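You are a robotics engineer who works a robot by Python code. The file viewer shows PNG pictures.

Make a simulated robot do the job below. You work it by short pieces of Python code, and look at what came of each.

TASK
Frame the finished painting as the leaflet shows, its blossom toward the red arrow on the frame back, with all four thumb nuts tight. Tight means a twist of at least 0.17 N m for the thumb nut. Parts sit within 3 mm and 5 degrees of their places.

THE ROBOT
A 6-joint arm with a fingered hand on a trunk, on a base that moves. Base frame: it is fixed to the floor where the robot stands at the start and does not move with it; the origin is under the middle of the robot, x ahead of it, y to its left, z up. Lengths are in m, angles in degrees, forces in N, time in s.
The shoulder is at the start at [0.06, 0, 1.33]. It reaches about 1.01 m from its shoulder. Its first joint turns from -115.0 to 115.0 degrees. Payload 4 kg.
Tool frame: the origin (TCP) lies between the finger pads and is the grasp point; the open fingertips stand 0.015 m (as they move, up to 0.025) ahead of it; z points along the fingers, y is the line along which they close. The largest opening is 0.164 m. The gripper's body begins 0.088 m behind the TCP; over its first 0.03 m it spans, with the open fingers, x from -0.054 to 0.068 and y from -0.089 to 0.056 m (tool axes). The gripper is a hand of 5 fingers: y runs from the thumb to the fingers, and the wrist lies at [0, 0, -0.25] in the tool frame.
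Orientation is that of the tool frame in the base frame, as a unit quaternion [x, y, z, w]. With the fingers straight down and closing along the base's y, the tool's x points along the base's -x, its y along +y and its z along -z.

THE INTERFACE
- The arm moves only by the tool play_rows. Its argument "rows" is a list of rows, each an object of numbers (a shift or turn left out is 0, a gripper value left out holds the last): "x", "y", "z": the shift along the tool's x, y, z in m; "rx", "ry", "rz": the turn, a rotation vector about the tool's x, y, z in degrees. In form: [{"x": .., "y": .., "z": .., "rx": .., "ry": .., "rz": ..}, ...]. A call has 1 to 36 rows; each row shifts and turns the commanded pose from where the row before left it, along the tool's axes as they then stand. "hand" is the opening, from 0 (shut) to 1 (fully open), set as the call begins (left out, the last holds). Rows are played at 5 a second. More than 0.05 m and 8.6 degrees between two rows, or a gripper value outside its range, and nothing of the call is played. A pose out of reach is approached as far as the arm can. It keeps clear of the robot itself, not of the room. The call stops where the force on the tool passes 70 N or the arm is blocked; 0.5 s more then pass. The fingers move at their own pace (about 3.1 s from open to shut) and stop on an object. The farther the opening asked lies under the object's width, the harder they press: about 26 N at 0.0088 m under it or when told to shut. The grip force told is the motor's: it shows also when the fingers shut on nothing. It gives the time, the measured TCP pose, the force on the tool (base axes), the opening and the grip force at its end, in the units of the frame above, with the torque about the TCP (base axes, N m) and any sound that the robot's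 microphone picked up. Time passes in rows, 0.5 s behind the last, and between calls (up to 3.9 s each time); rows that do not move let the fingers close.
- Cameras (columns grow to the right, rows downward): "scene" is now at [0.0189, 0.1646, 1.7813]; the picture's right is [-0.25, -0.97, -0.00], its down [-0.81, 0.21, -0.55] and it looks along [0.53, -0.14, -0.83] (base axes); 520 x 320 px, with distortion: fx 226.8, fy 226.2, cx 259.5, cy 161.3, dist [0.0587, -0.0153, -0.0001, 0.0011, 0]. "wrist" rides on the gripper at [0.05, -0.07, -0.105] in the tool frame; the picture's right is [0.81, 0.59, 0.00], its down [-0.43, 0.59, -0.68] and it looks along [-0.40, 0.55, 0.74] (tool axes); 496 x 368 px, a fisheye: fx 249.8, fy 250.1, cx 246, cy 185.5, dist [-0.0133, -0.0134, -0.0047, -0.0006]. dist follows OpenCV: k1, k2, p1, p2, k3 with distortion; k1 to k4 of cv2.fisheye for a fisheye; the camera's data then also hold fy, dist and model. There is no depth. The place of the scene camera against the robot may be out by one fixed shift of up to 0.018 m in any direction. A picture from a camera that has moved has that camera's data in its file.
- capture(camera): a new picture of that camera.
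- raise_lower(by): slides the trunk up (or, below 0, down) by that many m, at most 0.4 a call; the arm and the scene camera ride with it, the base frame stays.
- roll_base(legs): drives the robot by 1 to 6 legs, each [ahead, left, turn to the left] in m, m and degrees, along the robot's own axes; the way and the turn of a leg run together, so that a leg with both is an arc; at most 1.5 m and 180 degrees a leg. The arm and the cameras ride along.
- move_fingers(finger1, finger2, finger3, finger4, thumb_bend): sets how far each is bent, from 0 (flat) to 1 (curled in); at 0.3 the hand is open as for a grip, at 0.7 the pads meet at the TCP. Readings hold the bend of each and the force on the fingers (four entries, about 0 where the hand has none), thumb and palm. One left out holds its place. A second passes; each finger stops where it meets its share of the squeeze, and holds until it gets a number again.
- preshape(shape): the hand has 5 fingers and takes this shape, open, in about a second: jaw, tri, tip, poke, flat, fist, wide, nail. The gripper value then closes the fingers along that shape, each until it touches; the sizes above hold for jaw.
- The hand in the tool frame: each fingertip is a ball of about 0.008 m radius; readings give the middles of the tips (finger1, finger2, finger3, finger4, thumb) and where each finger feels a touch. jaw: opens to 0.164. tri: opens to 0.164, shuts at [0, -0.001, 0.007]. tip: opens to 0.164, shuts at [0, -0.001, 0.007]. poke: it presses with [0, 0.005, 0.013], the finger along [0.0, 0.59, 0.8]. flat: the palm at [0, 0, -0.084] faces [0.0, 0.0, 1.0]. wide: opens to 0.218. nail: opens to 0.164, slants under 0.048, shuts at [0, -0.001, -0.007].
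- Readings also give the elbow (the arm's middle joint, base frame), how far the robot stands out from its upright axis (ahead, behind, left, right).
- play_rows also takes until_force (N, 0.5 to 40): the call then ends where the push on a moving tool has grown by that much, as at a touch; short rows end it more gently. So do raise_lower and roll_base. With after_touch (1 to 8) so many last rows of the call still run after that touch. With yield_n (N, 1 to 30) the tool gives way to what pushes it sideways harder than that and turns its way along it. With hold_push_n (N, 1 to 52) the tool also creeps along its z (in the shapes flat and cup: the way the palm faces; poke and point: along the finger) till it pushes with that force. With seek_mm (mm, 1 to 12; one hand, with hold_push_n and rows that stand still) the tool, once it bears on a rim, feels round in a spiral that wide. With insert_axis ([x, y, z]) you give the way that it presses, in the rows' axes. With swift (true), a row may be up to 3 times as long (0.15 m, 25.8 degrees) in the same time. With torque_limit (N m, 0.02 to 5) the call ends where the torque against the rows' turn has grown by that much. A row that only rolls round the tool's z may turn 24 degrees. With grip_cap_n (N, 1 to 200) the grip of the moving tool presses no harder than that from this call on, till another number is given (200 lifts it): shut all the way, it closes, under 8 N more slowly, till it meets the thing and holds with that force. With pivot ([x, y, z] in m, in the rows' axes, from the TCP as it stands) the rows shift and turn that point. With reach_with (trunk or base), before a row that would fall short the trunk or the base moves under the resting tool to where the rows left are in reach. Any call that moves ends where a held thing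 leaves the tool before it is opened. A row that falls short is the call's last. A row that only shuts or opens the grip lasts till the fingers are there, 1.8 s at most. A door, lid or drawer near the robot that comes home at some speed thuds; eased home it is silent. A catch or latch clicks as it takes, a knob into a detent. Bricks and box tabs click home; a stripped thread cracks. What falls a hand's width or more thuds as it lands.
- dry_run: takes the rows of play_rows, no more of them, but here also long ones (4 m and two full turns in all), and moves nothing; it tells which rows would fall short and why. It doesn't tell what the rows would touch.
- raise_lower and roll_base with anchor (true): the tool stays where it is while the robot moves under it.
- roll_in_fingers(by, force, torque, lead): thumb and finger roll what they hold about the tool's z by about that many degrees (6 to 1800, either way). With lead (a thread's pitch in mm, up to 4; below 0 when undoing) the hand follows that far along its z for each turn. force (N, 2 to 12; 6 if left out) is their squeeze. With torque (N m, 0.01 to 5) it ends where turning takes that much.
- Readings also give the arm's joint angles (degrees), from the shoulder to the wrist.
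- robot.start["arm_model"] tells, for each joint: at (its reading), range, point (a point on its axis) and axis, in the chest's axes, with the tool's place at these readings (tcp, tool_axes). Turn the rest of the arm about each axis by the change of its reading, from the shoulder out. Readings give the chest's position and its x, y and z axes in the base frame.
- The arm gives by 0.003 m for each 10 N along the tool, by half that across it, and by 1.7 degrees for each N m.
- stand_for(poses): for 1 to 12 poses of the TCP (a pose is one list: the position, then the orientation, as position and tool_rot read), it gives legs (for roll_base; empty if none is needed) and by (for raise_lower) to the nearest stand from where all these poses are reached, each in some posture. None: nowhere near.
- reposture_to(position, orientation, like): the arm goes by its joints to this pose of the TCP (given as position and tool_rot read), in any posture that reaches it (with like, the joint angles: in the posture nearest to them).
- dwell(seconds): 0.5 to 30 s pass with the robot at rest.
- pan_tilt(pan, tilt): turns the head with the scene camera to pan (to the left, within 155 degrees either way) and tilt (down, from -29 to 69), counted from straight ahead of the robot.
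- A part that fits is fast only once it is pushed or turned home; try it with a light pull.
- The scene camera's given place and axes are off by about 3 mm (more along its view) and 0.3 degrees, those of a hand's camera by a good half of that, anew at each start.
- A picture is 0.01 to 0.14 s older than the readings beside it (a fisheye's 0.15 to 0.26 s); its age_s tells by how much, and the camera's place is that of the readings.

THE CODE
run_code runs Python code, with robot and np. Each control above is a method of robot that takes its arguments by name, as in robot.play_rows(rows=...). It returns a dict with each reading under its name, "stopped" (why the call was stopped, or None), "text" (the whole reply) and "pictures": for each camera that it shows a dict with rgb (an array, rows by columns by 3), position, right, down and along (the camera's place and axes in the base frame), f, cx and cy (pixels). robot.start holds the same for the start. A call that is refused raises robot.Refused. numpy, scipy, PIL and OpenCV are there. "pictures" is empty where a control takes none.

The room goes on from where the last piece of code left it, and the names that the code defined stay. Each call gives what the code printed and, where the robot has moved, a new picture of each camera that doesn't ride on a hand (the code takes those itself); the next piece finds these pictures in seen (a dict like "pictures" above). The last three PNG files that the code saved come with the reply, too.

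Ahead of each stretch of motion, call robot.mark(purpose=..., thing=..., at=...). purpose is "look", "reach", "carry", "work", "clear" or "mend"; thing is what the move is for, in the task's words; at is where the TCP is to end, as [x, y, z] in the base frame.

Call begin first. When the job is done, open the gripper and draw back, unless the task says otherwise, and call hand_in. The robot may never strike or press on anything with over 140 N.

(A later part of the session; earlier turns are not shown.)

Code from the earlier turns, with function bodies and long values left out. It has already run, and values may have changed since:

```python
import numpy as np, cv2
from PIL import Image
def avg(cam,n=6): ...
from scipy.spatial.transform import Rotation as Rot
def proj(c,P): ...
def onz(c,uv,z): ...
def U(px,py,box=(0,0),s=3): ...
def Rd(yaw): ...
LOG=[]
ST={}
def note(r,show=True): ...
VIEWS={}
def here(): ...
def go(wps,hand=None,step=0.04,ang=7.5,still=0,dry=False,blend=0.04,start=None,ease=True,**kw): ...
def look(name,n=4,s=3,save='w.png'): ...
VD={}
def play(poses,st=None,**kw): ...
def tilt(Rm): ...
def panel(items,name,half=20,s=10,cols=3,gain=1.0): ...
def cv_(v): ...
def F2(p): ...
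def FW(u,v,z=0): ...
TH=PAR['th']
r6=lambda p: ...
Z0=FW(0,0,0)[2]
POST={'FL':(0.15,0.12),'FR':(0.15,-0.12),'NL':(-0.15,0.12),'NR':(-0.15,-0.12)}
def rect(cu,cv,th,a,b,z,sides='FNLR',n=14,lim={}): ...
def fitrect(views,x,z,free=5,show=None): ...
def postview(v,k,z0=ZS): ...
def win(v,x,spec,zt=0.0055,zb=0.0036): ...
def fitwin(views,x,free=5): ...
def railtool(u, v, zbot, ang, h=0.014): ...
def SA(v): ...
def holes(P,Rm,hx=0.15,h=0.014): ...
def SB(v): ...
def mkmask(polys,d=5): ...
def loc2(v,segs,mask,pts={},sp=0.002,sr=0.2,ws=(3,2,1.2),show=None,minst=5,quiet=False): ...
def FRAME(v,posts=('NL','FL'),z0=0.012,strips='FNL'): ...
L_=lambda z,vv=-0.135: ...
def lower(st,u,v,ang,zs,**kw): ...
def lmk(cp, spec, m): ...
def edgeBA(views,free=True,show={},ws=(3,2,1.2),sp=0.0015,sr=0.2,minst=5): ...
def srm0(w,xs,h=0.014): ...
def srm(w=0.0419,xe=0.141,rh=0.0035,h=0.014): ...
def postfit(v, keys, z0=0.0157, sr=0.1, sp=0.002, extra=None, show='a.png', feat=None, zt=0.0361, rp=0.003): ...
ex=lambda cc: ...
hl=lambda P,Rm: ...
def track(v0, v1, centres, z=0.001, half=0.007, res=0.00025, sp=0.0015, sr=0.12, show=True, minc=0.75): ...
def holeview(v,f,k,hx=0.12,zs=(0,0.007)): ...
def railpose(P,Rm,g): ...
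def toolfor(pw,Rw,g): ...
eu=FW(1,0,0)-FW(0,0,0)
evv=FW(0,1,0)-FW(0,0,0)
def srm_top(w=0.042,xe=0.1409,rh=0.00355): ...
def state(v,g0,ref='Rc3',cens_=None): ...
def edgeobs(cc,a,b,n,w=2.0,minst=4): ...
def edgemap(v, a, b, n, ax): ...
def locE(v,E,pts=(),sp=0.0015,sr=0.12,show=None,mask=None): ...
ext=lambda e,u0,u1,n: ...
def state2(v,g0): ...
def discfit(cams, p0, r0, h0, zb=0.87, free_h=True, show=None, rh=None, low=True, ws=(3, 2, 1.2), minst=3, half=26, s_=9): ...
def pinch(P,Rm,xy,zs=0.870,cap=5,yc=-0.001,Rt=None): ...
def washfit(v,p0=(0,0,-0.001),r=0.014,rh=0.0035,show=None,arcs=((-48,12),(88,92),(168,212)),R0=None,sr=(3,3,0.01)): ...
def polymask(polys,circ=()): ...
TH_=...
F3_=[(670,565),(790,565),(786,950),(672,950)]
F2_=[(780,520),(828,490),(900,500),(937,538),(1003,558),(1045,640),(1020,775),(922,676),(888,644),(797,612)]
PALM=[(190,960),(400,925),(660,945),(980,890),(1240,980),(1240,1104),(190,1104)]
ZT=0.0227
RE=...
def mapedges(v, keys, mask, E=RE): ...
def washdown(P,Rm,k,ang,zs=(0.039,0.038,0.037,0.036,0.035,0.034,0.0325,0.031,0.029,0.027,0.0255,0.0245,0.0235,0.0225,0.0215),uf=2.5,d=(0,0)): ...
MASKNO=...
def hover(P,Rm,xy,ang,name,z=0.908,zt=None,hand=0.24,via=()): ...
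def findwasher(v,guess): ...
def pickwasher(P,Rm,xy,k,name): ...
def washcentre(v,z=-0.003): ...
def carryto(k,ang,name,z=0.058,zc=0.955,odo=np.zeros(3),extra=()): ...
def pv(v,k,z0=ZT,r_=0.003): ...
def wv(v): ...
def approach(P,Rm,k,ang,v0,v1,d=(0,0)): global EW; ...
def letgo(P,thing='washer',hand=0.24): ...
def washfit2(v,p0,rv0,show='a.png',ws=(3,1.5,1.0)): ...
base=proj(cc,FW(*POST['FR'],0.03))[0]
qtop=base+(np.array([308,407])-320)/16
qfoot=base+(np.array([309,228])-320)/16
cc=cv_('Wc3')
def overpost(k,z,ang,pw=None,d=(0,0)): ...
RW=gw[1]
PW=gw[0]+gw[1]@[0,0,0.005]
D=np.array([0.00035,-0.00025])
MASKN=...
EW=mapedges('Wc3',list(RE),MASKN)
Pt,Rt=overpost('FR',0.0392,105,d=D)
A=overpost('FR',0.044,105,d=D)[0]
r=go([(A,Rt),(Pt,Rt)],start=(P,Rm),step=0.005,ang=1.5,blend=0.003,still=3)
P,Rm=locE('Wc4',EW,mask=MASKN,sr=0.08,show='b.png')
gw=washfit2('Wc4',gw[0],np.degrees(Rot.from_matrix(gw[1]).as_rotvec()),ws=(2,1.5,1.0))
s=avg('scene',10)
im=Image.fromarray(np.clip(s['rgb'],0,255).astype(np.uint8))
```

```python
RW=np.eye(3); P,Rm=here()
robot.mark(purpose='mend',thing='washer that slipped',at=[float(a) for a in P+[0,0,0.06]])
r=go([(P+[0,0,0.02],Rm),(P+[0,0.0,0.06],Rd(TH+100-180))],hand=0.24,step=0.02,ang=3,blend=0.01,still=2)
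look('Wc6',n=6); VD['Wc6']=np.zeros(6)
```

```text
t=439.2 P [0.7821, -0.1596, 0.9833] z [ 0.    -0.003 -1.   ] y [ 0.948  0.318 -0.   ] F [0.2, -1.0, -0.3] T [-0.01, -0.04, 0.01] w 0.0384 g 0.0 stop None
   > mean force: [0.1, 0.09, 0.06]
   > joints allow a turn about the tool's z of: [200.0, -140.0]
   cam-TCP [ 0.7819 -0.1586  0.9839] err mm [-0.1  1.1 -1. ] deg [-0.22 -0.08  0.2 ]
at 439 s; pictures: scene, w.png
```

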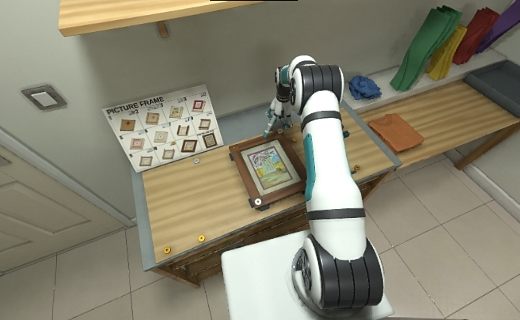

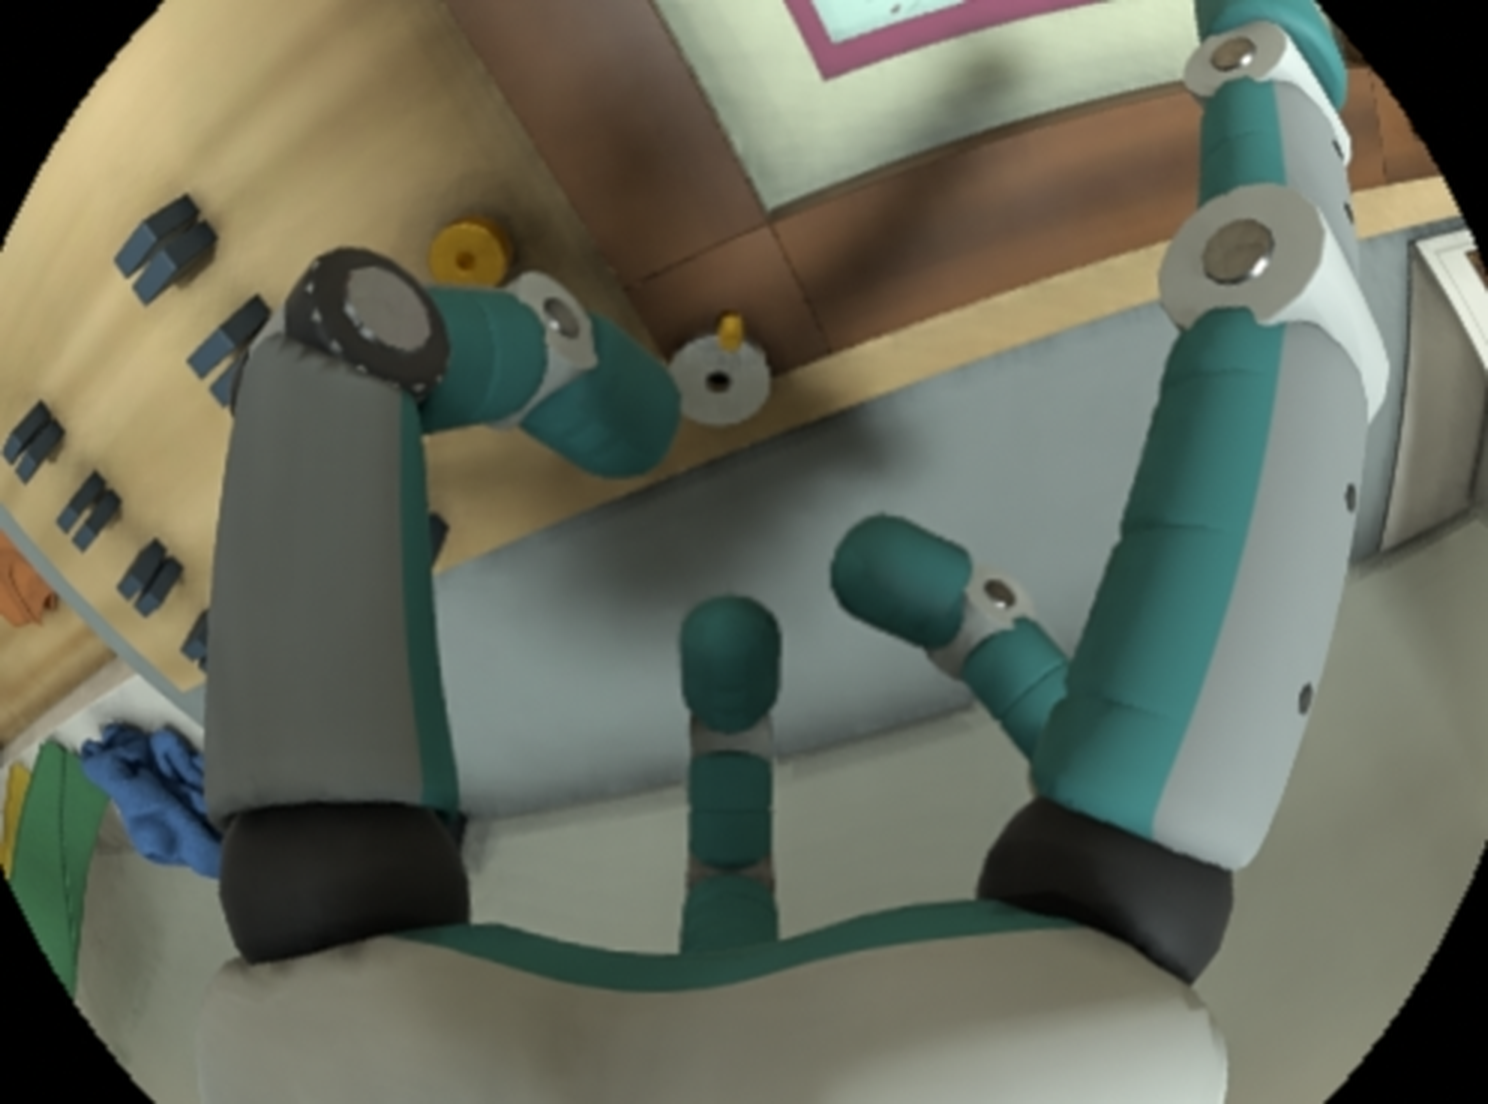

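```python
P,Rm=locE('Wc6',list(RE.values()),mask=MASKNO,sr=0.03,sp=0.002)
c=cv_('Wc6'); x,it=discfit([c],onz(c,U(718,381),Z0+0.0277),0.014,0.005,zb=Z0+ZT,rh=0.0035,ws=(2,1.2),low=False,free_h=False)
panel(it+[pv('Wc6','FR')],'a.png',half=26,s=12,cols=2,gain=1.3)
print(np.hypot(*(F2(np.r_[x[:2],0])[:2]-POST['FR'])))
```

```text
[(29, 0.13), (20, -0.37), (20, -0.19), (10, 1.23)] vd [-0.5  1.1  1.3] [ 0.01 -0.01  0.  ] sd [0.35 0.23 0.66] pose [ 0.15   -0.1186  0.1026] yaw-TH -79.79 [-0.21 -0.08]
xy [ 0.7958 -0.1667] frame [ 163.  -129.9] dia 28.3 h 5.0 hole 6.3 med 0.14
0.016337190131254595
at 439 s; pictures: a.png
```

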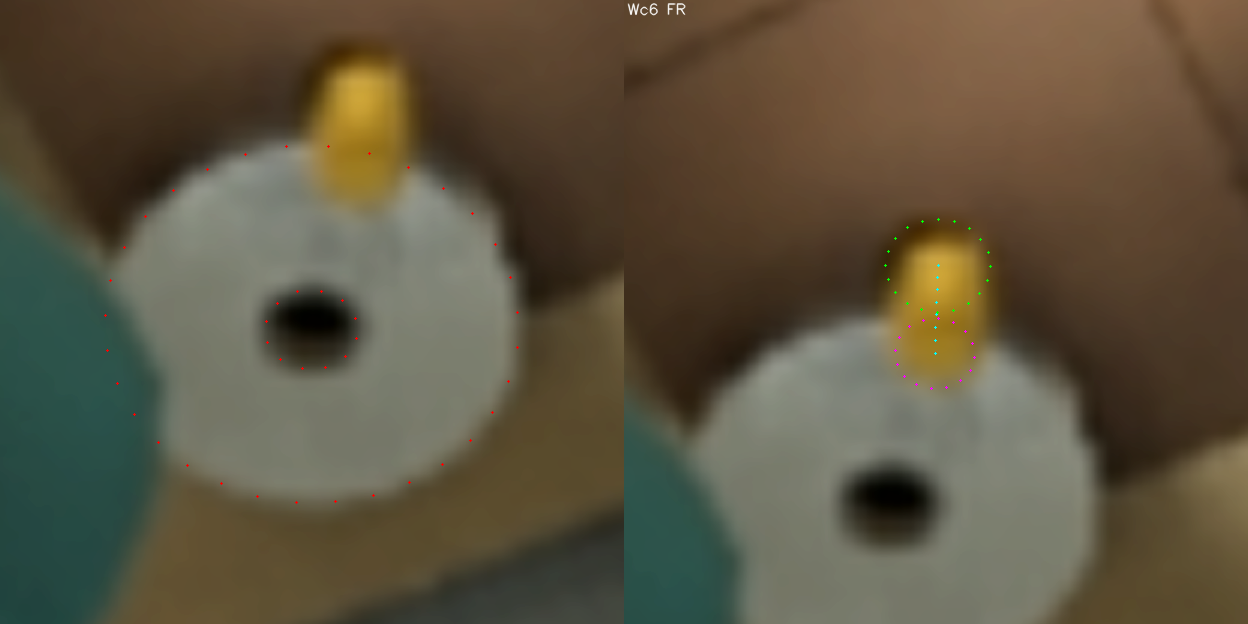

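```python
robot.mark(purpose='mend',thing='washer that slipped',at=[float(x[0]),float(x[1]),float(Z0+ZT)])
Rt=Rd(TH+105-180); zs=Z0+ZT; T=np.r_[x[:2],zs]-Rt@[0,-0.001,0]
r=go([(np.r_[T[:2],zs+0.04],Rt),(np.r_[T[:2],zs+0.018],Rt)],start=(P,Rm),step=0.015,ang=2,blend=0.01,still=2)
look('Wc7',n=5); VD['Wc7']=np.zeros(6); P,Rm=locE('Wc7',list(RE.values()),mask=MASKNO,sr=0.03,sp=0.002)
c=cv_('Wc7'); x,it=discfit([c],np.r_[x[:2],0],0.014,0.005,zb=Z0+ZT,rh=0.0035,ws=(3,2,1.2),low=False,free_h=False); panel(it,'a.png',half=30,s=10,cols=1)
```

```text
t=441.3 P [0.7972, -0.1697, 0.9216] z [-0.004  0.001 -1.   ] y [ 0.92   0.391 -0.004] F [-1.0, -0.2, -0.7] T [-0.01, 0.0, 0.03] w 0.0384 g 0.1 stop None
   > mean force: [-0.05, 0.06, -0.33]
   > joints allow a turn about the tool's z of: [200.0, -130.0]
   cam-TCP [ 0.7977 -0.1673  0.923 ] err mm [ 0.9 -1.  -0.3] deg [ 0.12  0.03 -0.42]
[(22, 0.08), (14, -0.2), (11, -0.12), (7, 0.05)] vd [-0.9 -0.5  0.3] [-0.01 -0.01  0.03] sd [0.19 0.1  0.25] pose [ 0.1638 -0.1311  0.0407] yaw-TH -75.39 [0.11 0.03]
xy [ 0.7958 -0.1669] frame [ 163. -130.] dia 28.3 h 5.0 hole 6.7 med 0.14
at 441 s; pictures: scene, w.png, a.png
```

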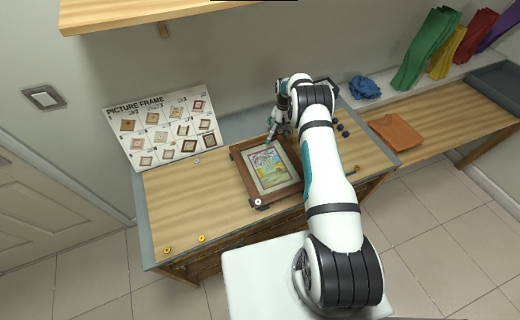

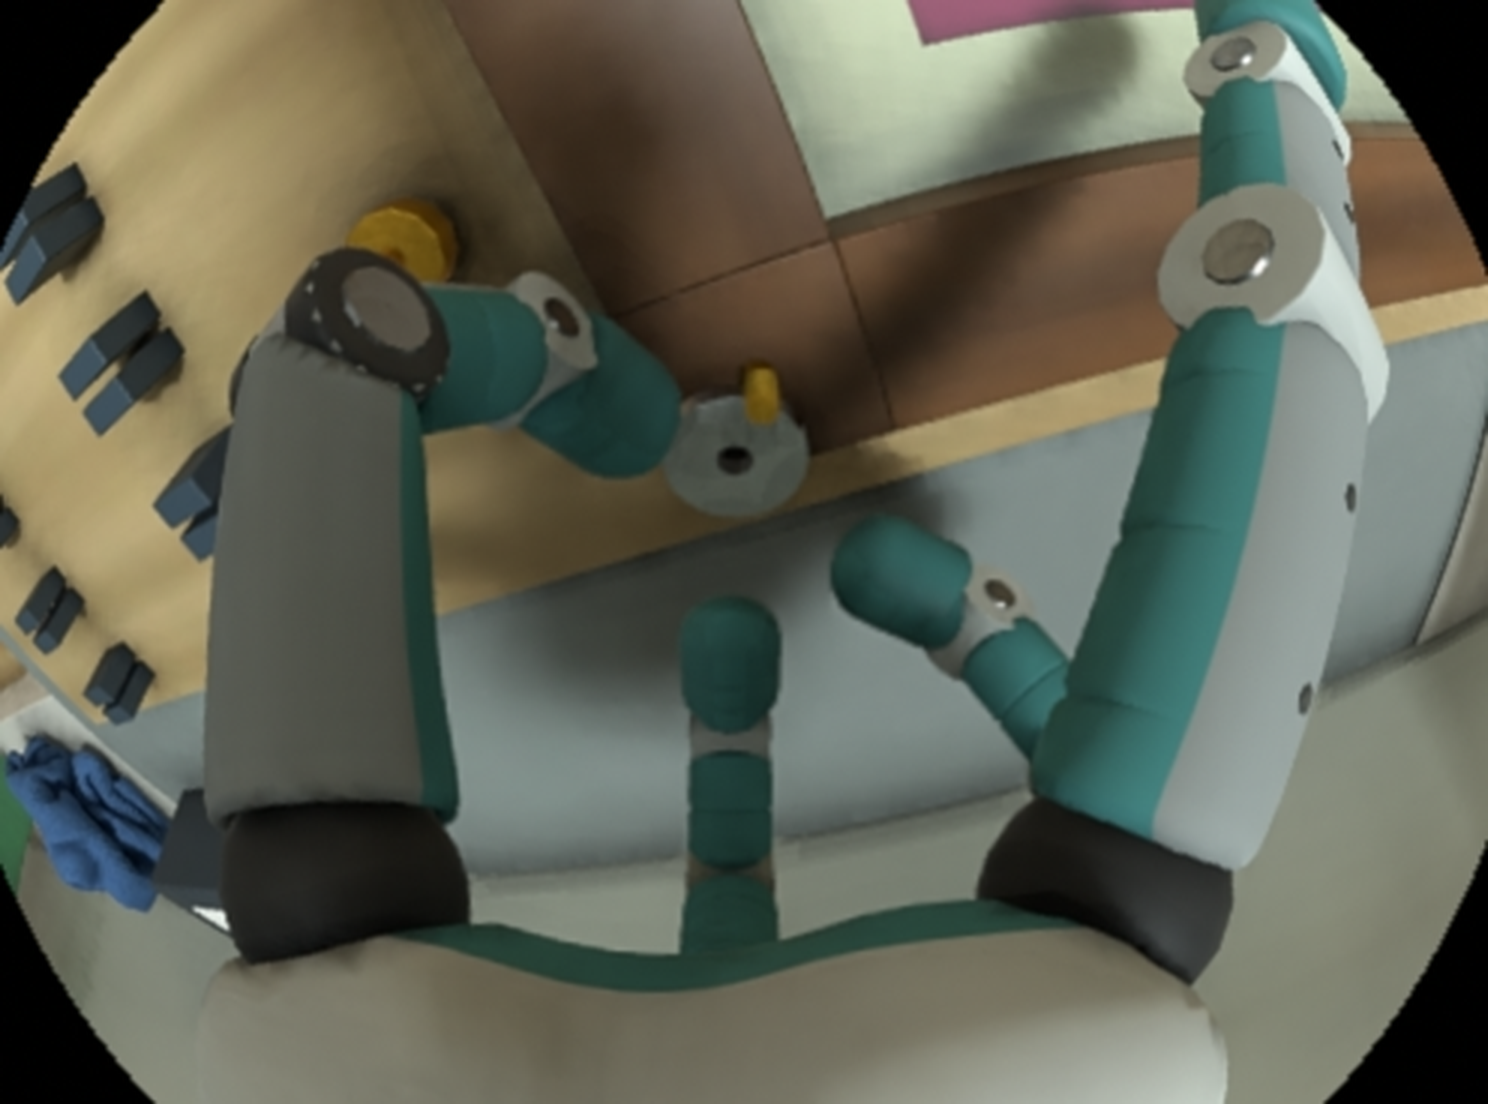

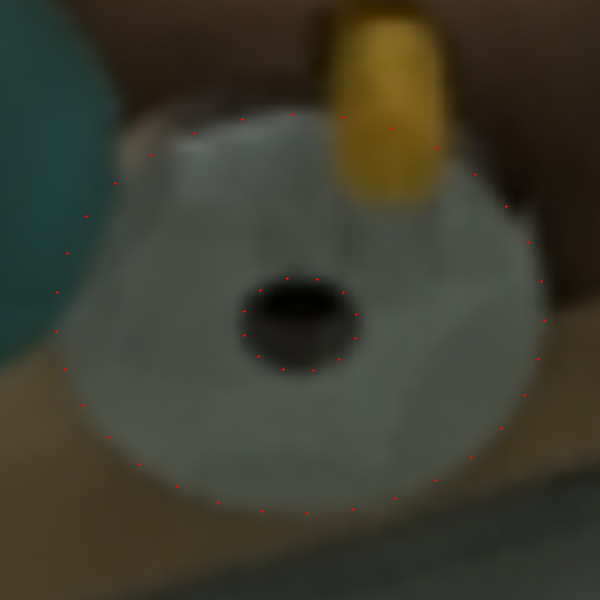

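```python
xy=x[:2]+0.0004*(0.8*eu-0.6*evv)[:2]
T=np.r_[xy,zs]-Rt@[0,-0.0005,0]
poses=[(np.r_[T[:2],zs+z],Rt) for z in (0.014,0.010,0.007,0.005,0.0035,0.002,0.001,0,-0.001,-0.002,-0.003)]
r=play(poses,(P,Rm),until_force=3); print(r['fingertips'],r['finger forces'])
look('Wc8',n=5); VD['Wc8']=np.zeros(6); P,Rm=locE('Wc8',list(RE.values()),mask=MASKNO,sr=0.03,sp=0.002)
gw=washfit('Wc8',p0=(0,0,-0.004))
```

```text
t=444.0 P [0.7974, -0.1687, 0.905] z [-0.004  0.001 -1.   ] y [ 0.917  0.399 -0.004] F [0.4, -1.5, 1.9] T [-0.01, 0.09, 0.0] w 0.0388 g 0.1 stop stopped in row 11: the force on the tool changed by as much as was asked; the commanded pose now lies on the row's line, as far along as the tool got
   > touch: [-, -, -, -, [-0.0002, -0.0258, 0.0001]]
   > joints allow a turn about the tool's z of: [200.0, -130.0]
   > stopped in row 11: the force on the tool changed by as much as was asked; the commanded pose now lies on the row's line, as far along as the tool got
   cam-TCP [ 0.797  -0.1679  0.9058] yaw -66.60
[[0.1137, -0.0364, -0.011], [0.0165, 0.0223, -0.0068], [-0.0155, 0.0219, -0.0065], [-0.1129, -0.0377, -0.0111], [-0.0004, -0.0272, -0.0072]] [0.0, 0.0, 0.0, 0.0, 1.9, 0.0]
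[(7, -0.05), (16, 0.09), (12, -0.28), (6, -0.01), (4, -0.58)] vd [-0.3 -1.1 -0.4] [-0.   -0.13  0.01] sd [0.31 0.11 0.22] pose [ 0.1638 -0.1323  0.023 ] yaw-TH -74.85 [-0.01  0.05]
fit n=44/44 med|e| 0.14 px; P [-0.0004 -0.0009 -0.0048] rot [-1.   -1.37 -0.  ] sd mm [0.36 0.47 0.7 ] deg [0.85 0.92 0.01]
at 444 s; pictures: scene, w.png
```

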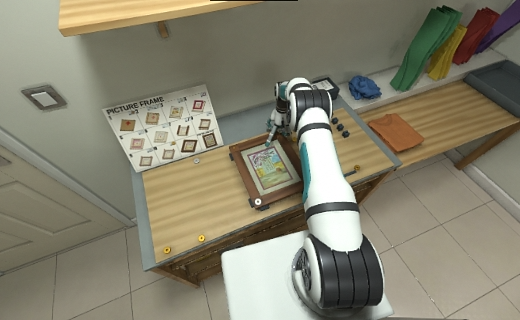

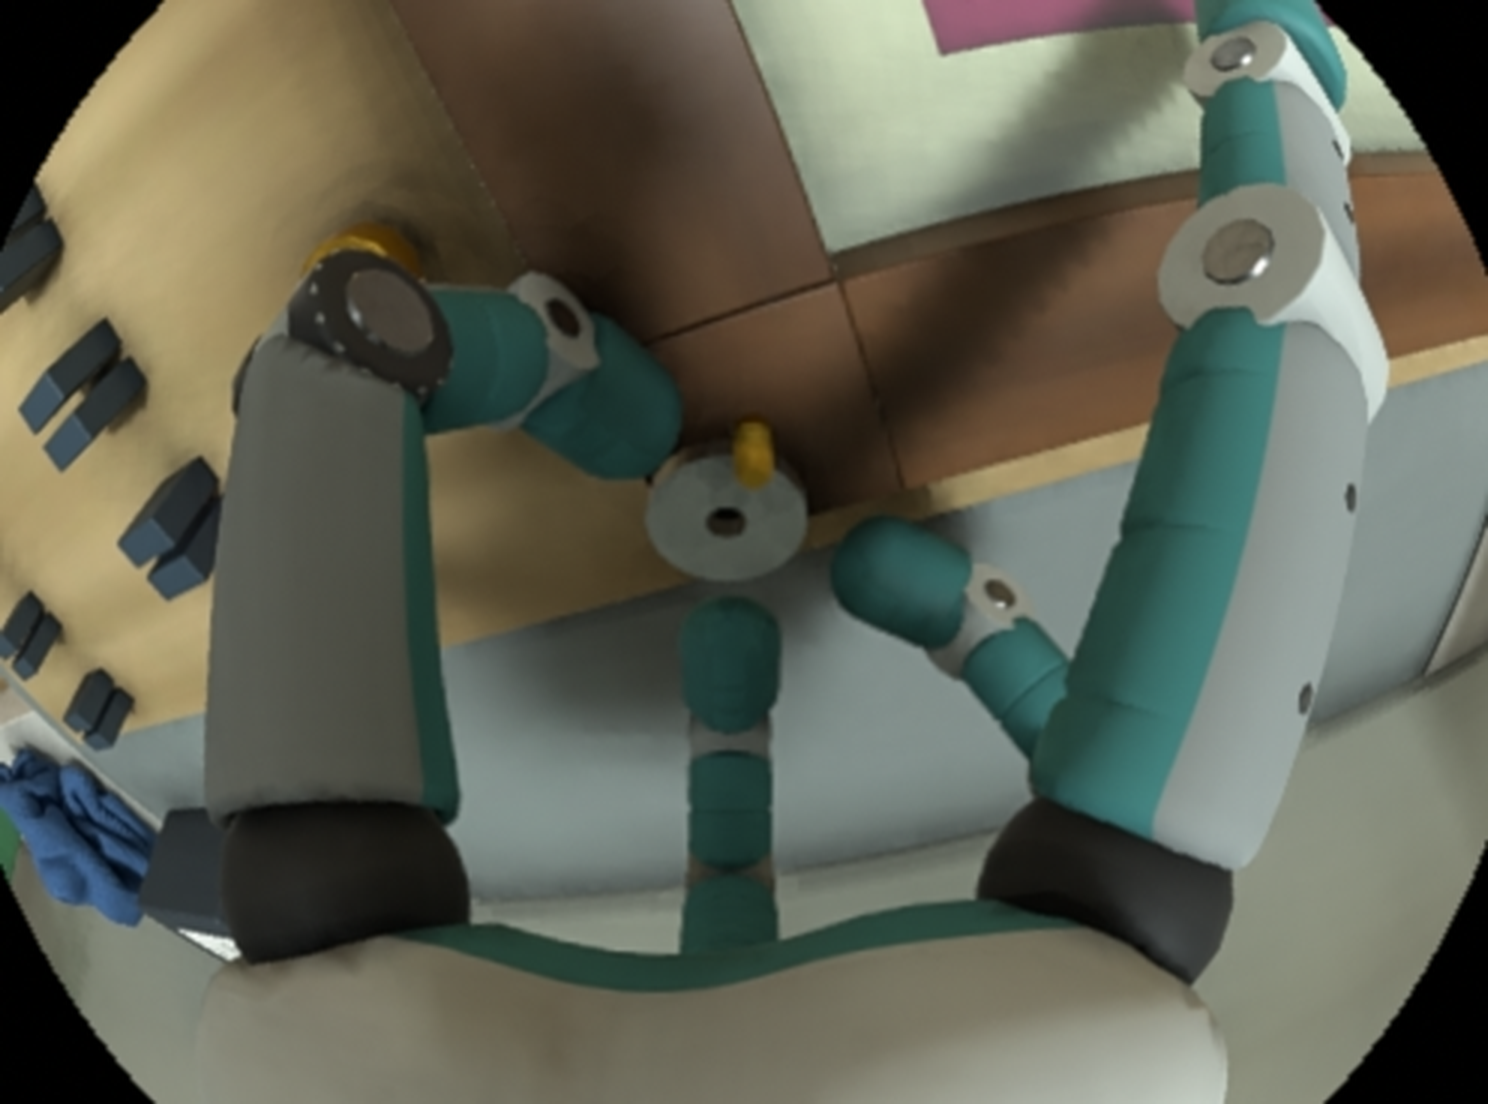

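```python
r=note(robot.play_rows(rows=[dict(x=0.0)]*4,hand=0.0,grip_cap_n=5)); print(r['bend'],r['fingertips'],r['finger forces'])
look('Wc9',n=6); VD['Wc9']=np.zeros(6)
gw=washfit2('Wc9',(0,0,-0.004),(0,0,0))
```

```text
t=446.1 P [0.7976, -0.169, 0.9048] z [-0.004  0.001 -1.   ] y [ 0.917  0.399 -0.004] F [0.4, 0.8, 0.6] T [-0.01, -0.04, -0.03] w 0.0232 g 4.9 stop None
   > mean force: [0.61, 0.24, 1.06]
   > touch: [-, [0.0092, 0.0121, -0.0018], [-0.0065, 0.0109, -0.0049], -, [0.0004, -0.013, -0.005]]
   > joints allow a turn about the tool's z of: [200.0, -130.0]
[0.21, 0.7, 0.71, 0.2, 0.58] [[0.0963, -0.0311, 0.0024], [0.0113, 0.0156, -0.0067], [-0.0116, 0.0146, -0.0077], [-0.0968, -0.0325, 0.0012], [-0.0003, -0.0188, -0.0088]] [0.1, 3.0, 2.3, 0.0, 2.8, 0.0]
fit n=59/59 med|e| 0.18 px; P [-0.0003  0.0004 -0.0046] rot [-1.5  -1.72 -0.  ] sd mm [0.25 0.33 0.5 ] deg [0.94 0.81 0.01]
tilt [-1.5 -1.7 -0. ]
at 446 s; pictures: scene, w.png, a.png
```

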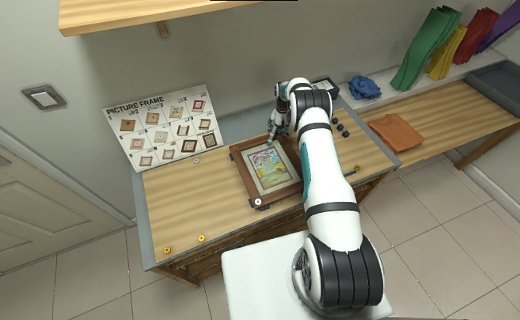

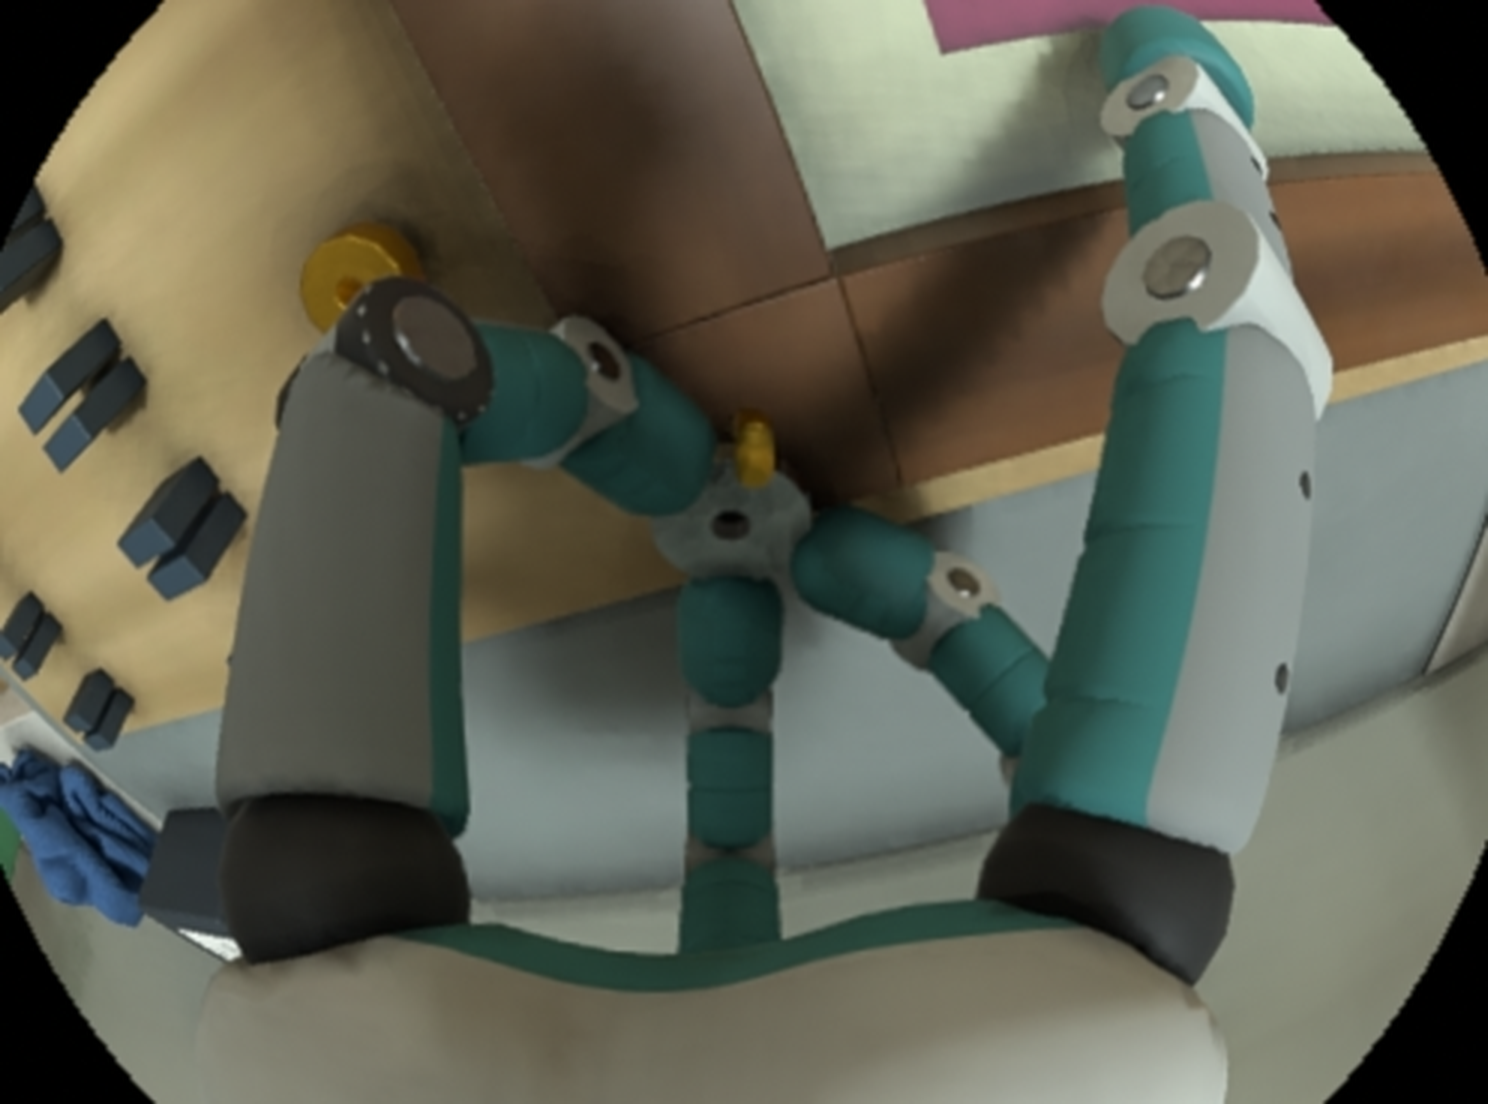

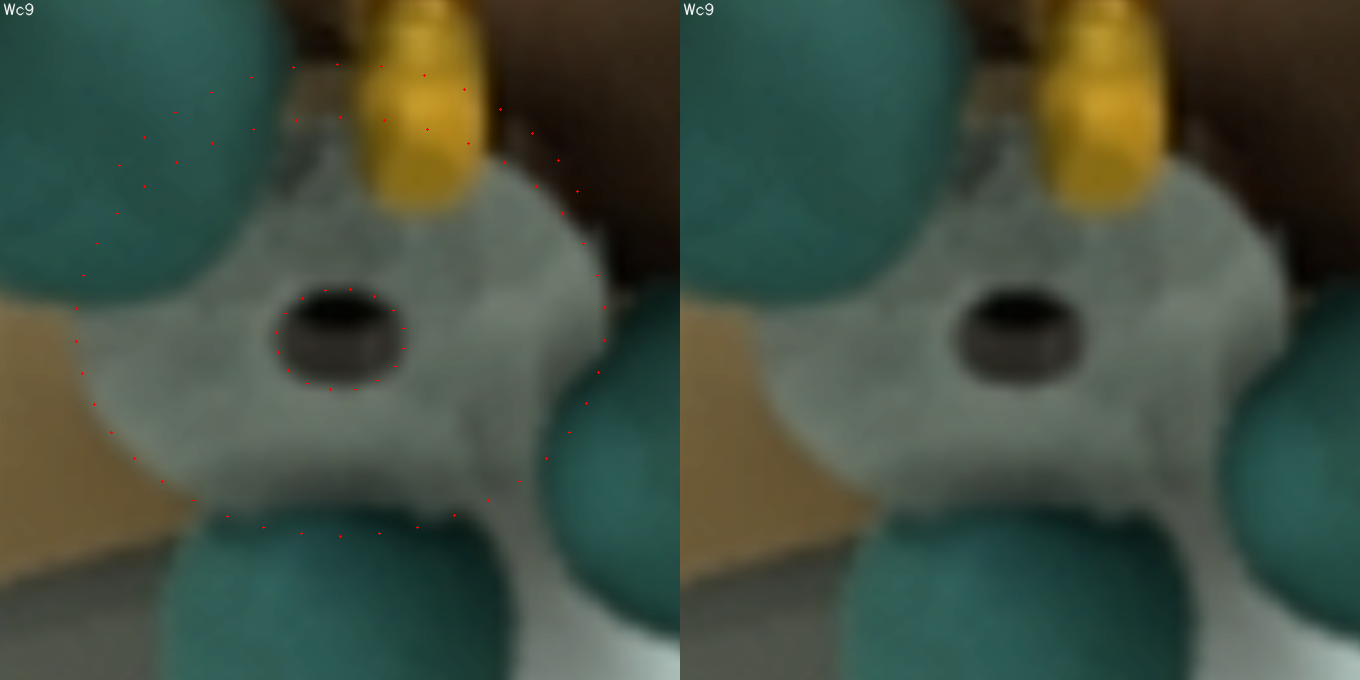

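```python
P,Rm=locE('Wc9',list(RE.values()),mask=MASKN,sr=0.03,sp=0.002)
r=play([(P+[0,0,z],Rm) for z in (0.003,0.008,0.014,0.0185)],(P,Rm),still=2); print(r['finger forces'])
look('Wc10',n=8); VD['Wc10']=np.zeros(6); P,Rm=locE('Wc10',list(RE.values()),mask=MASKN,sr=0.03,sp=0.002)
gw=washfit2('Wc10',(0,0,-0.004),(0,0,0),show='b.png')
panel([pv('Wc9','FR'),pv('Wc10','FR')],'a.png',half=20,s=16,cols=2,gain=1.5)
```

```text
[(9, -0.01), (13, 0.03), (10, -0.17), (5, -0.03), (6, -0.04)] vd [ 0.6 -0.8 -0.3] [-0.   -0.01  0.29] sd [0.17 0.12 0.14] pose [ 0.1648 -0.132   0.0227] yaw-TH -74.62 [0.02 0.11]
t=447.6 P [0.7965, -0.1692, 0.9226] z [-0.004  0.001 -1.   ] y [ 0.917  0.399 -0.004] F [-0.5, -0.4, 0.0] T [-0.01, 0.01, -0.01] w 0.022 g 3.6 stop None
   > mean force: [-0.15, 0.13, -0.37]
   > touch: [-, [0.006, 0.0123, -0.0012], [-0.0054, 0.0119, 0.0009], -, [0.0014, -0.0131, -0.0013]]
   > joints allow a turn about the tool's z of: [200.0, -130.0]
   cam-TCP [ 0.7979 -0.1662  0.9234] yaw -66.54
[0.0, 1.5, 1.6, 0.1, 2.6, 0.1]
[(18, -0.08), (13, 0.04), (10, -0.02), (7, 0.02)] vd [-0.8 -0.  -0.4] [-0.01 -0.    0.2 ] sd [0.18 0.1  0.24] pose [ 0.1644 -0.1294  0.0404] yaw-TH -74.59 [0.04 0.12]
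fit n=59/59 med|e| 0.19 px; P [-0.     -0.0002 -0.0026] rot [ 1.12  0.47 -0.  ] sd mm [0.28 0.36 0.58] deg [0.93 0.79 0.01]
tilt [ 1.1  0.5 -0. ]
at 448 s; pictures: scene, w.png, b.png, a.png
```

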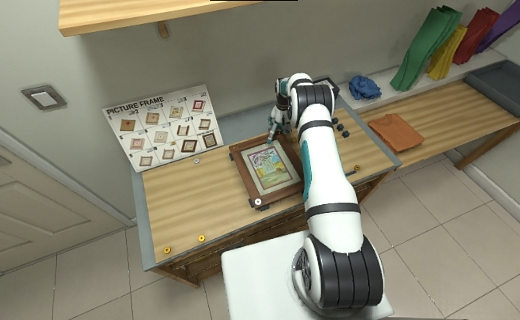

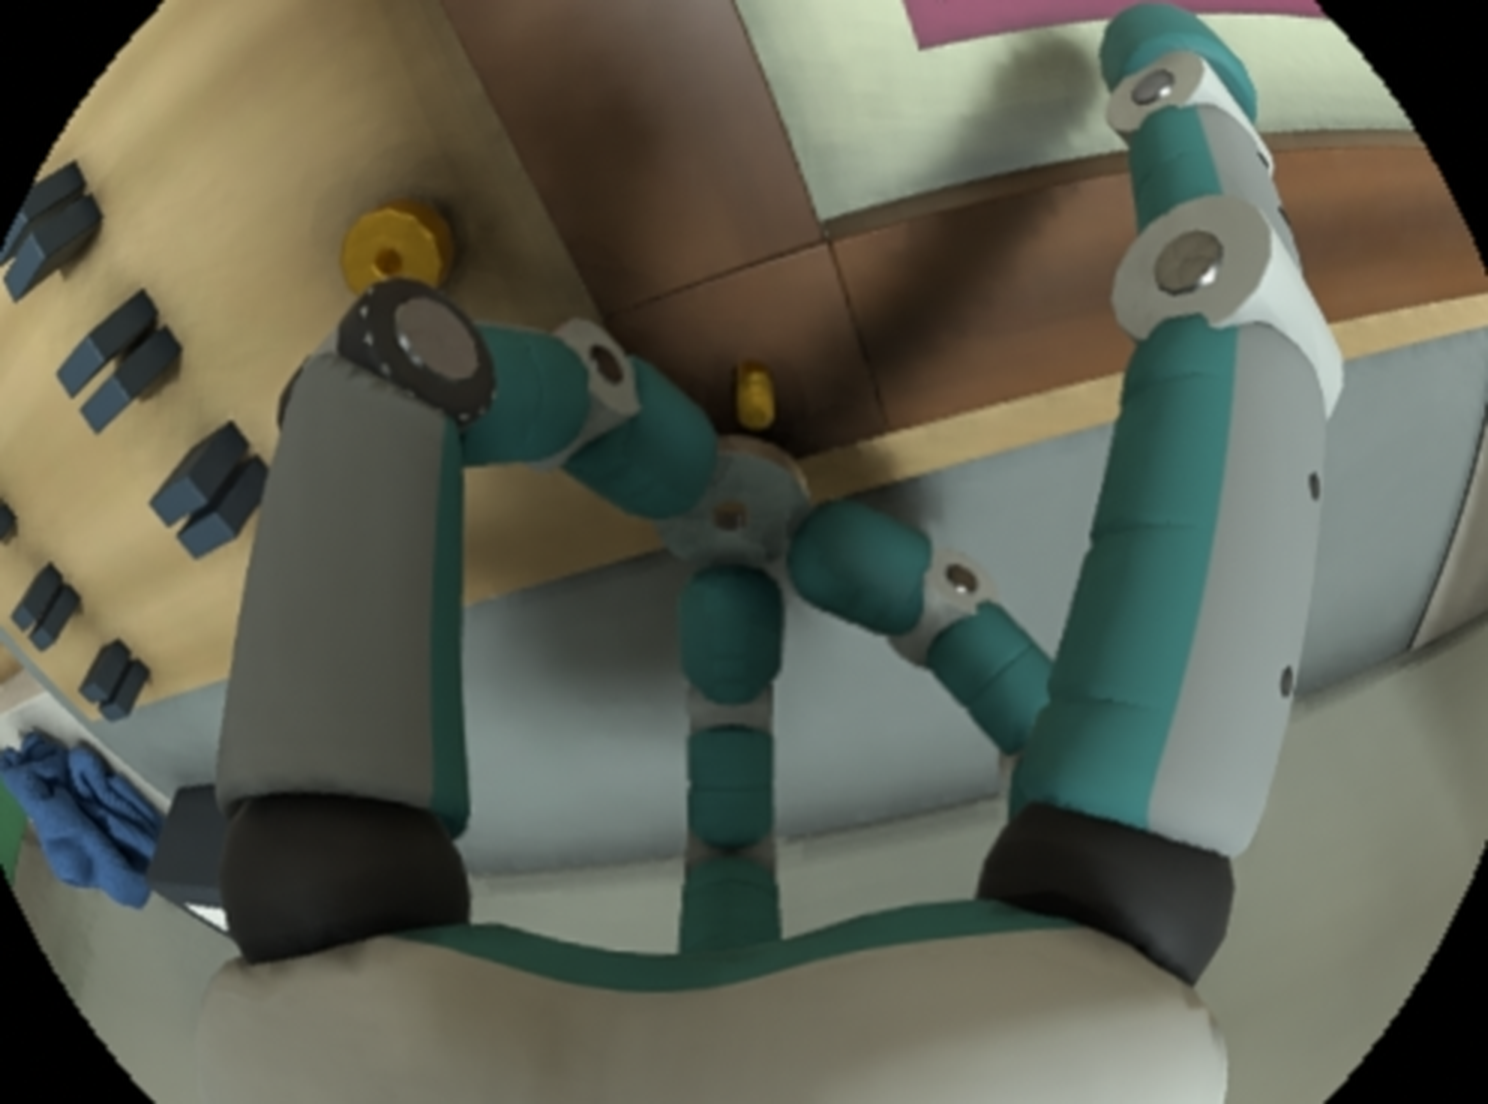

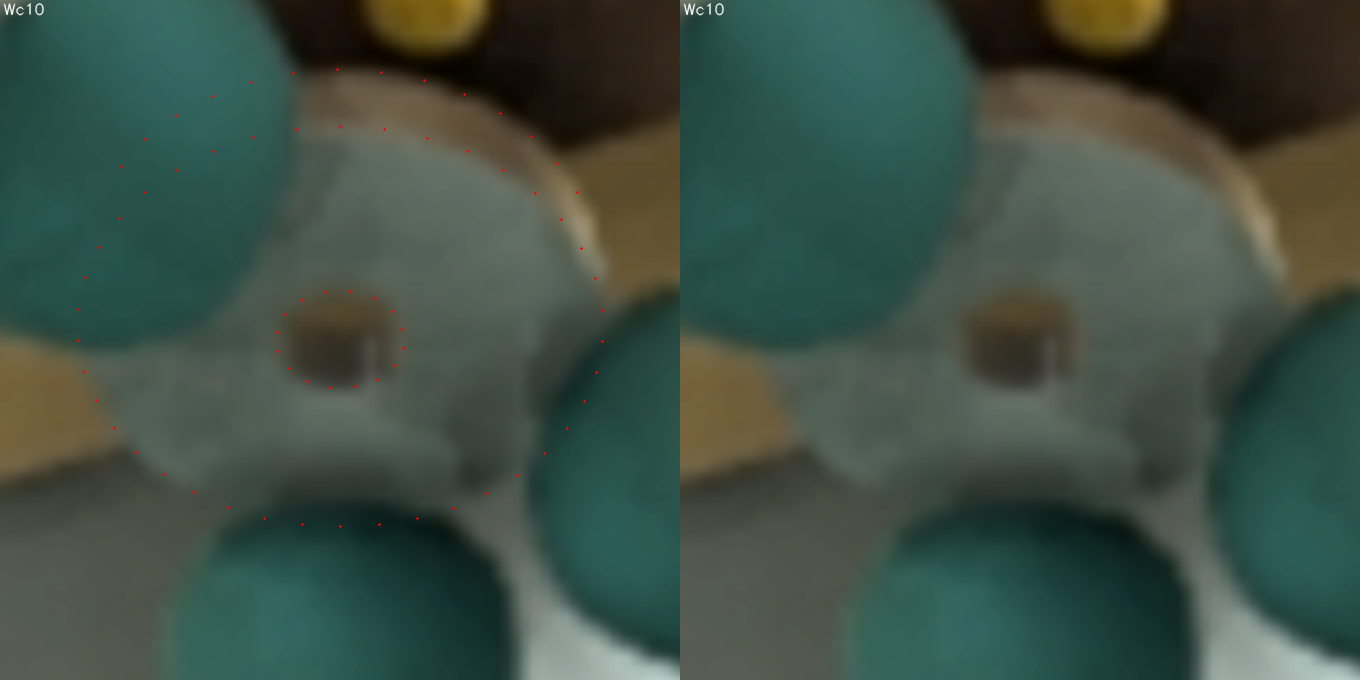

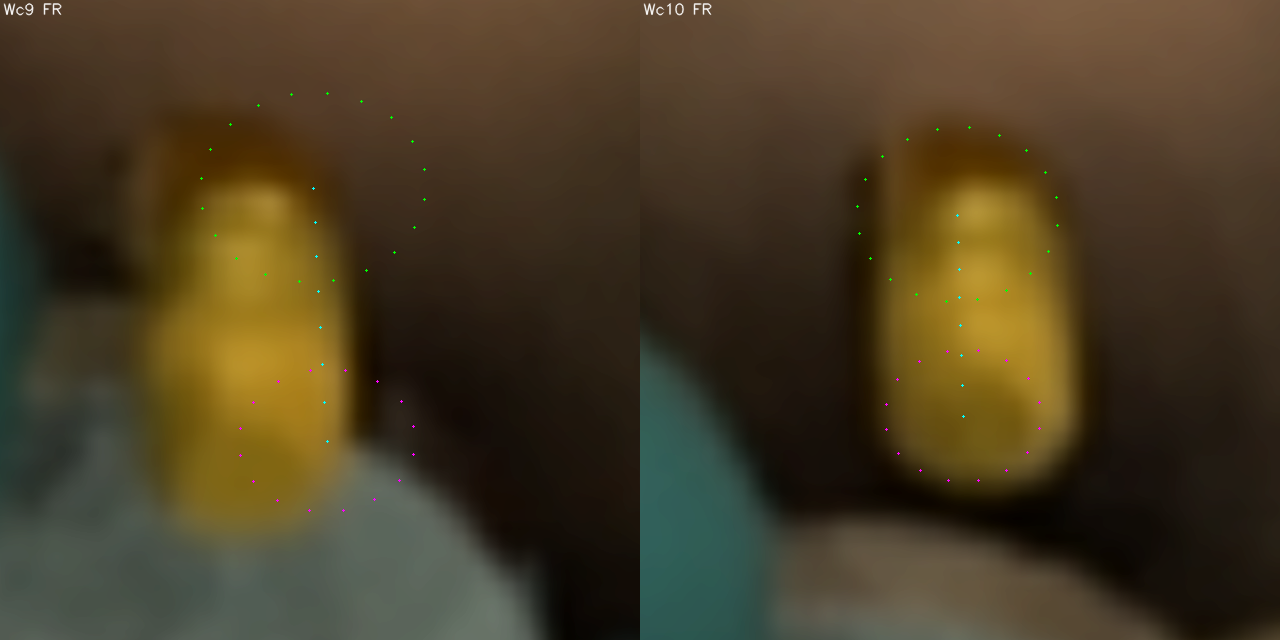

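```python
cc=cv_('Wc10'); base=proj(cc,FW(*POST['FR'],0.03))[0]
ptop=F2(onz(cc,base+(np.array([338,427])-320)/16,Z0+0.0361)); D=ptop[:2]-np.array(POST['FR']); print(D*1e3)
EW=mapedges('Wc10',list(RE),MASKN); PW=gw[0]+gw[1]@[0,0,0.005]; print(PW,(F2(P+Rm@PW)*1e3).round(1))
Pt,Rt=overpost('FR',0.0382,105.4,d=D)
r=play([(P+(Pt-P)*s_+[0,0,dz],Rt) for s_,dz in ((0.2,0.0004),(0.6,0.0004),(0.9,0.0002),(1,0))],(P,Rm),still=1); print(r['finger forces'])
look('Wc11',n=5); VD['Wc11']=np.zeros(6); P,Rm=locE('Wc11',EW,mask=MASKN,sr=0.03,sp=0.002,show='b.png')
gw=washfit2('Wc11',gw[0],(1,0.5,0))
print('off mm',((F2(P+Rm@(gw[0]+gw[1]@[0,0,0.005]))-np.r_[np.array(POST['FR'])+D,0])*1e3).round(1))
```

```text
[0.5732 0.3192]
[ 0.     -0.0003  0.0024] [ 164.1 -129.4   38. ]
t=448.8 P [0.7835, -0.16, 0.9212] z [-0.004  0.001 -1.   ] y [ 0.917  0.399 -0.004] F [1.1, 0.8, -0.6] T [0.01, -0.04, 0.05] w 0.0217 g 4.0 stop None
   > touch: [-, [0.0056, 0.0123, -0.0005], [-0.0057, 0.0118, -0.0013], -, [0.0001, -0.0127, -0.0003]]
   > joints allow a turn about the tool's z of: [200.0, -130.0]
   cam-TCP [ 0.7831 -0.1602  0.9222] yaw -66.59
[0.0, 1.3, 1.8, 0.0, 2.3, 0.0]
[(17, 0.11), (16, -0.19), (8, -0.13), (9, 0.11)] vd [-0.1  1.8  1.3] [ 0.   -0.01  0.18] sd [0.22 0.11 0.28] pose [ 0.1517 -0.1197  0.041 ] yaw-TH -74.66 [-0.03  0.05]
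fit n=59/59 med|e| 0.16 px; P [ 0.0004 -0.0005 -0.0031] rot [ 2.04 -1.1   0.  ] sd mm [0.23 0.31 0.49] deg [0.68 0.82 0.01]
tilt [ 3.  -0.6  0. ]
off mm [ 0.3  0.1 39.1]
at 449 s; pictures: scene, w.png, b.png, a.png
```

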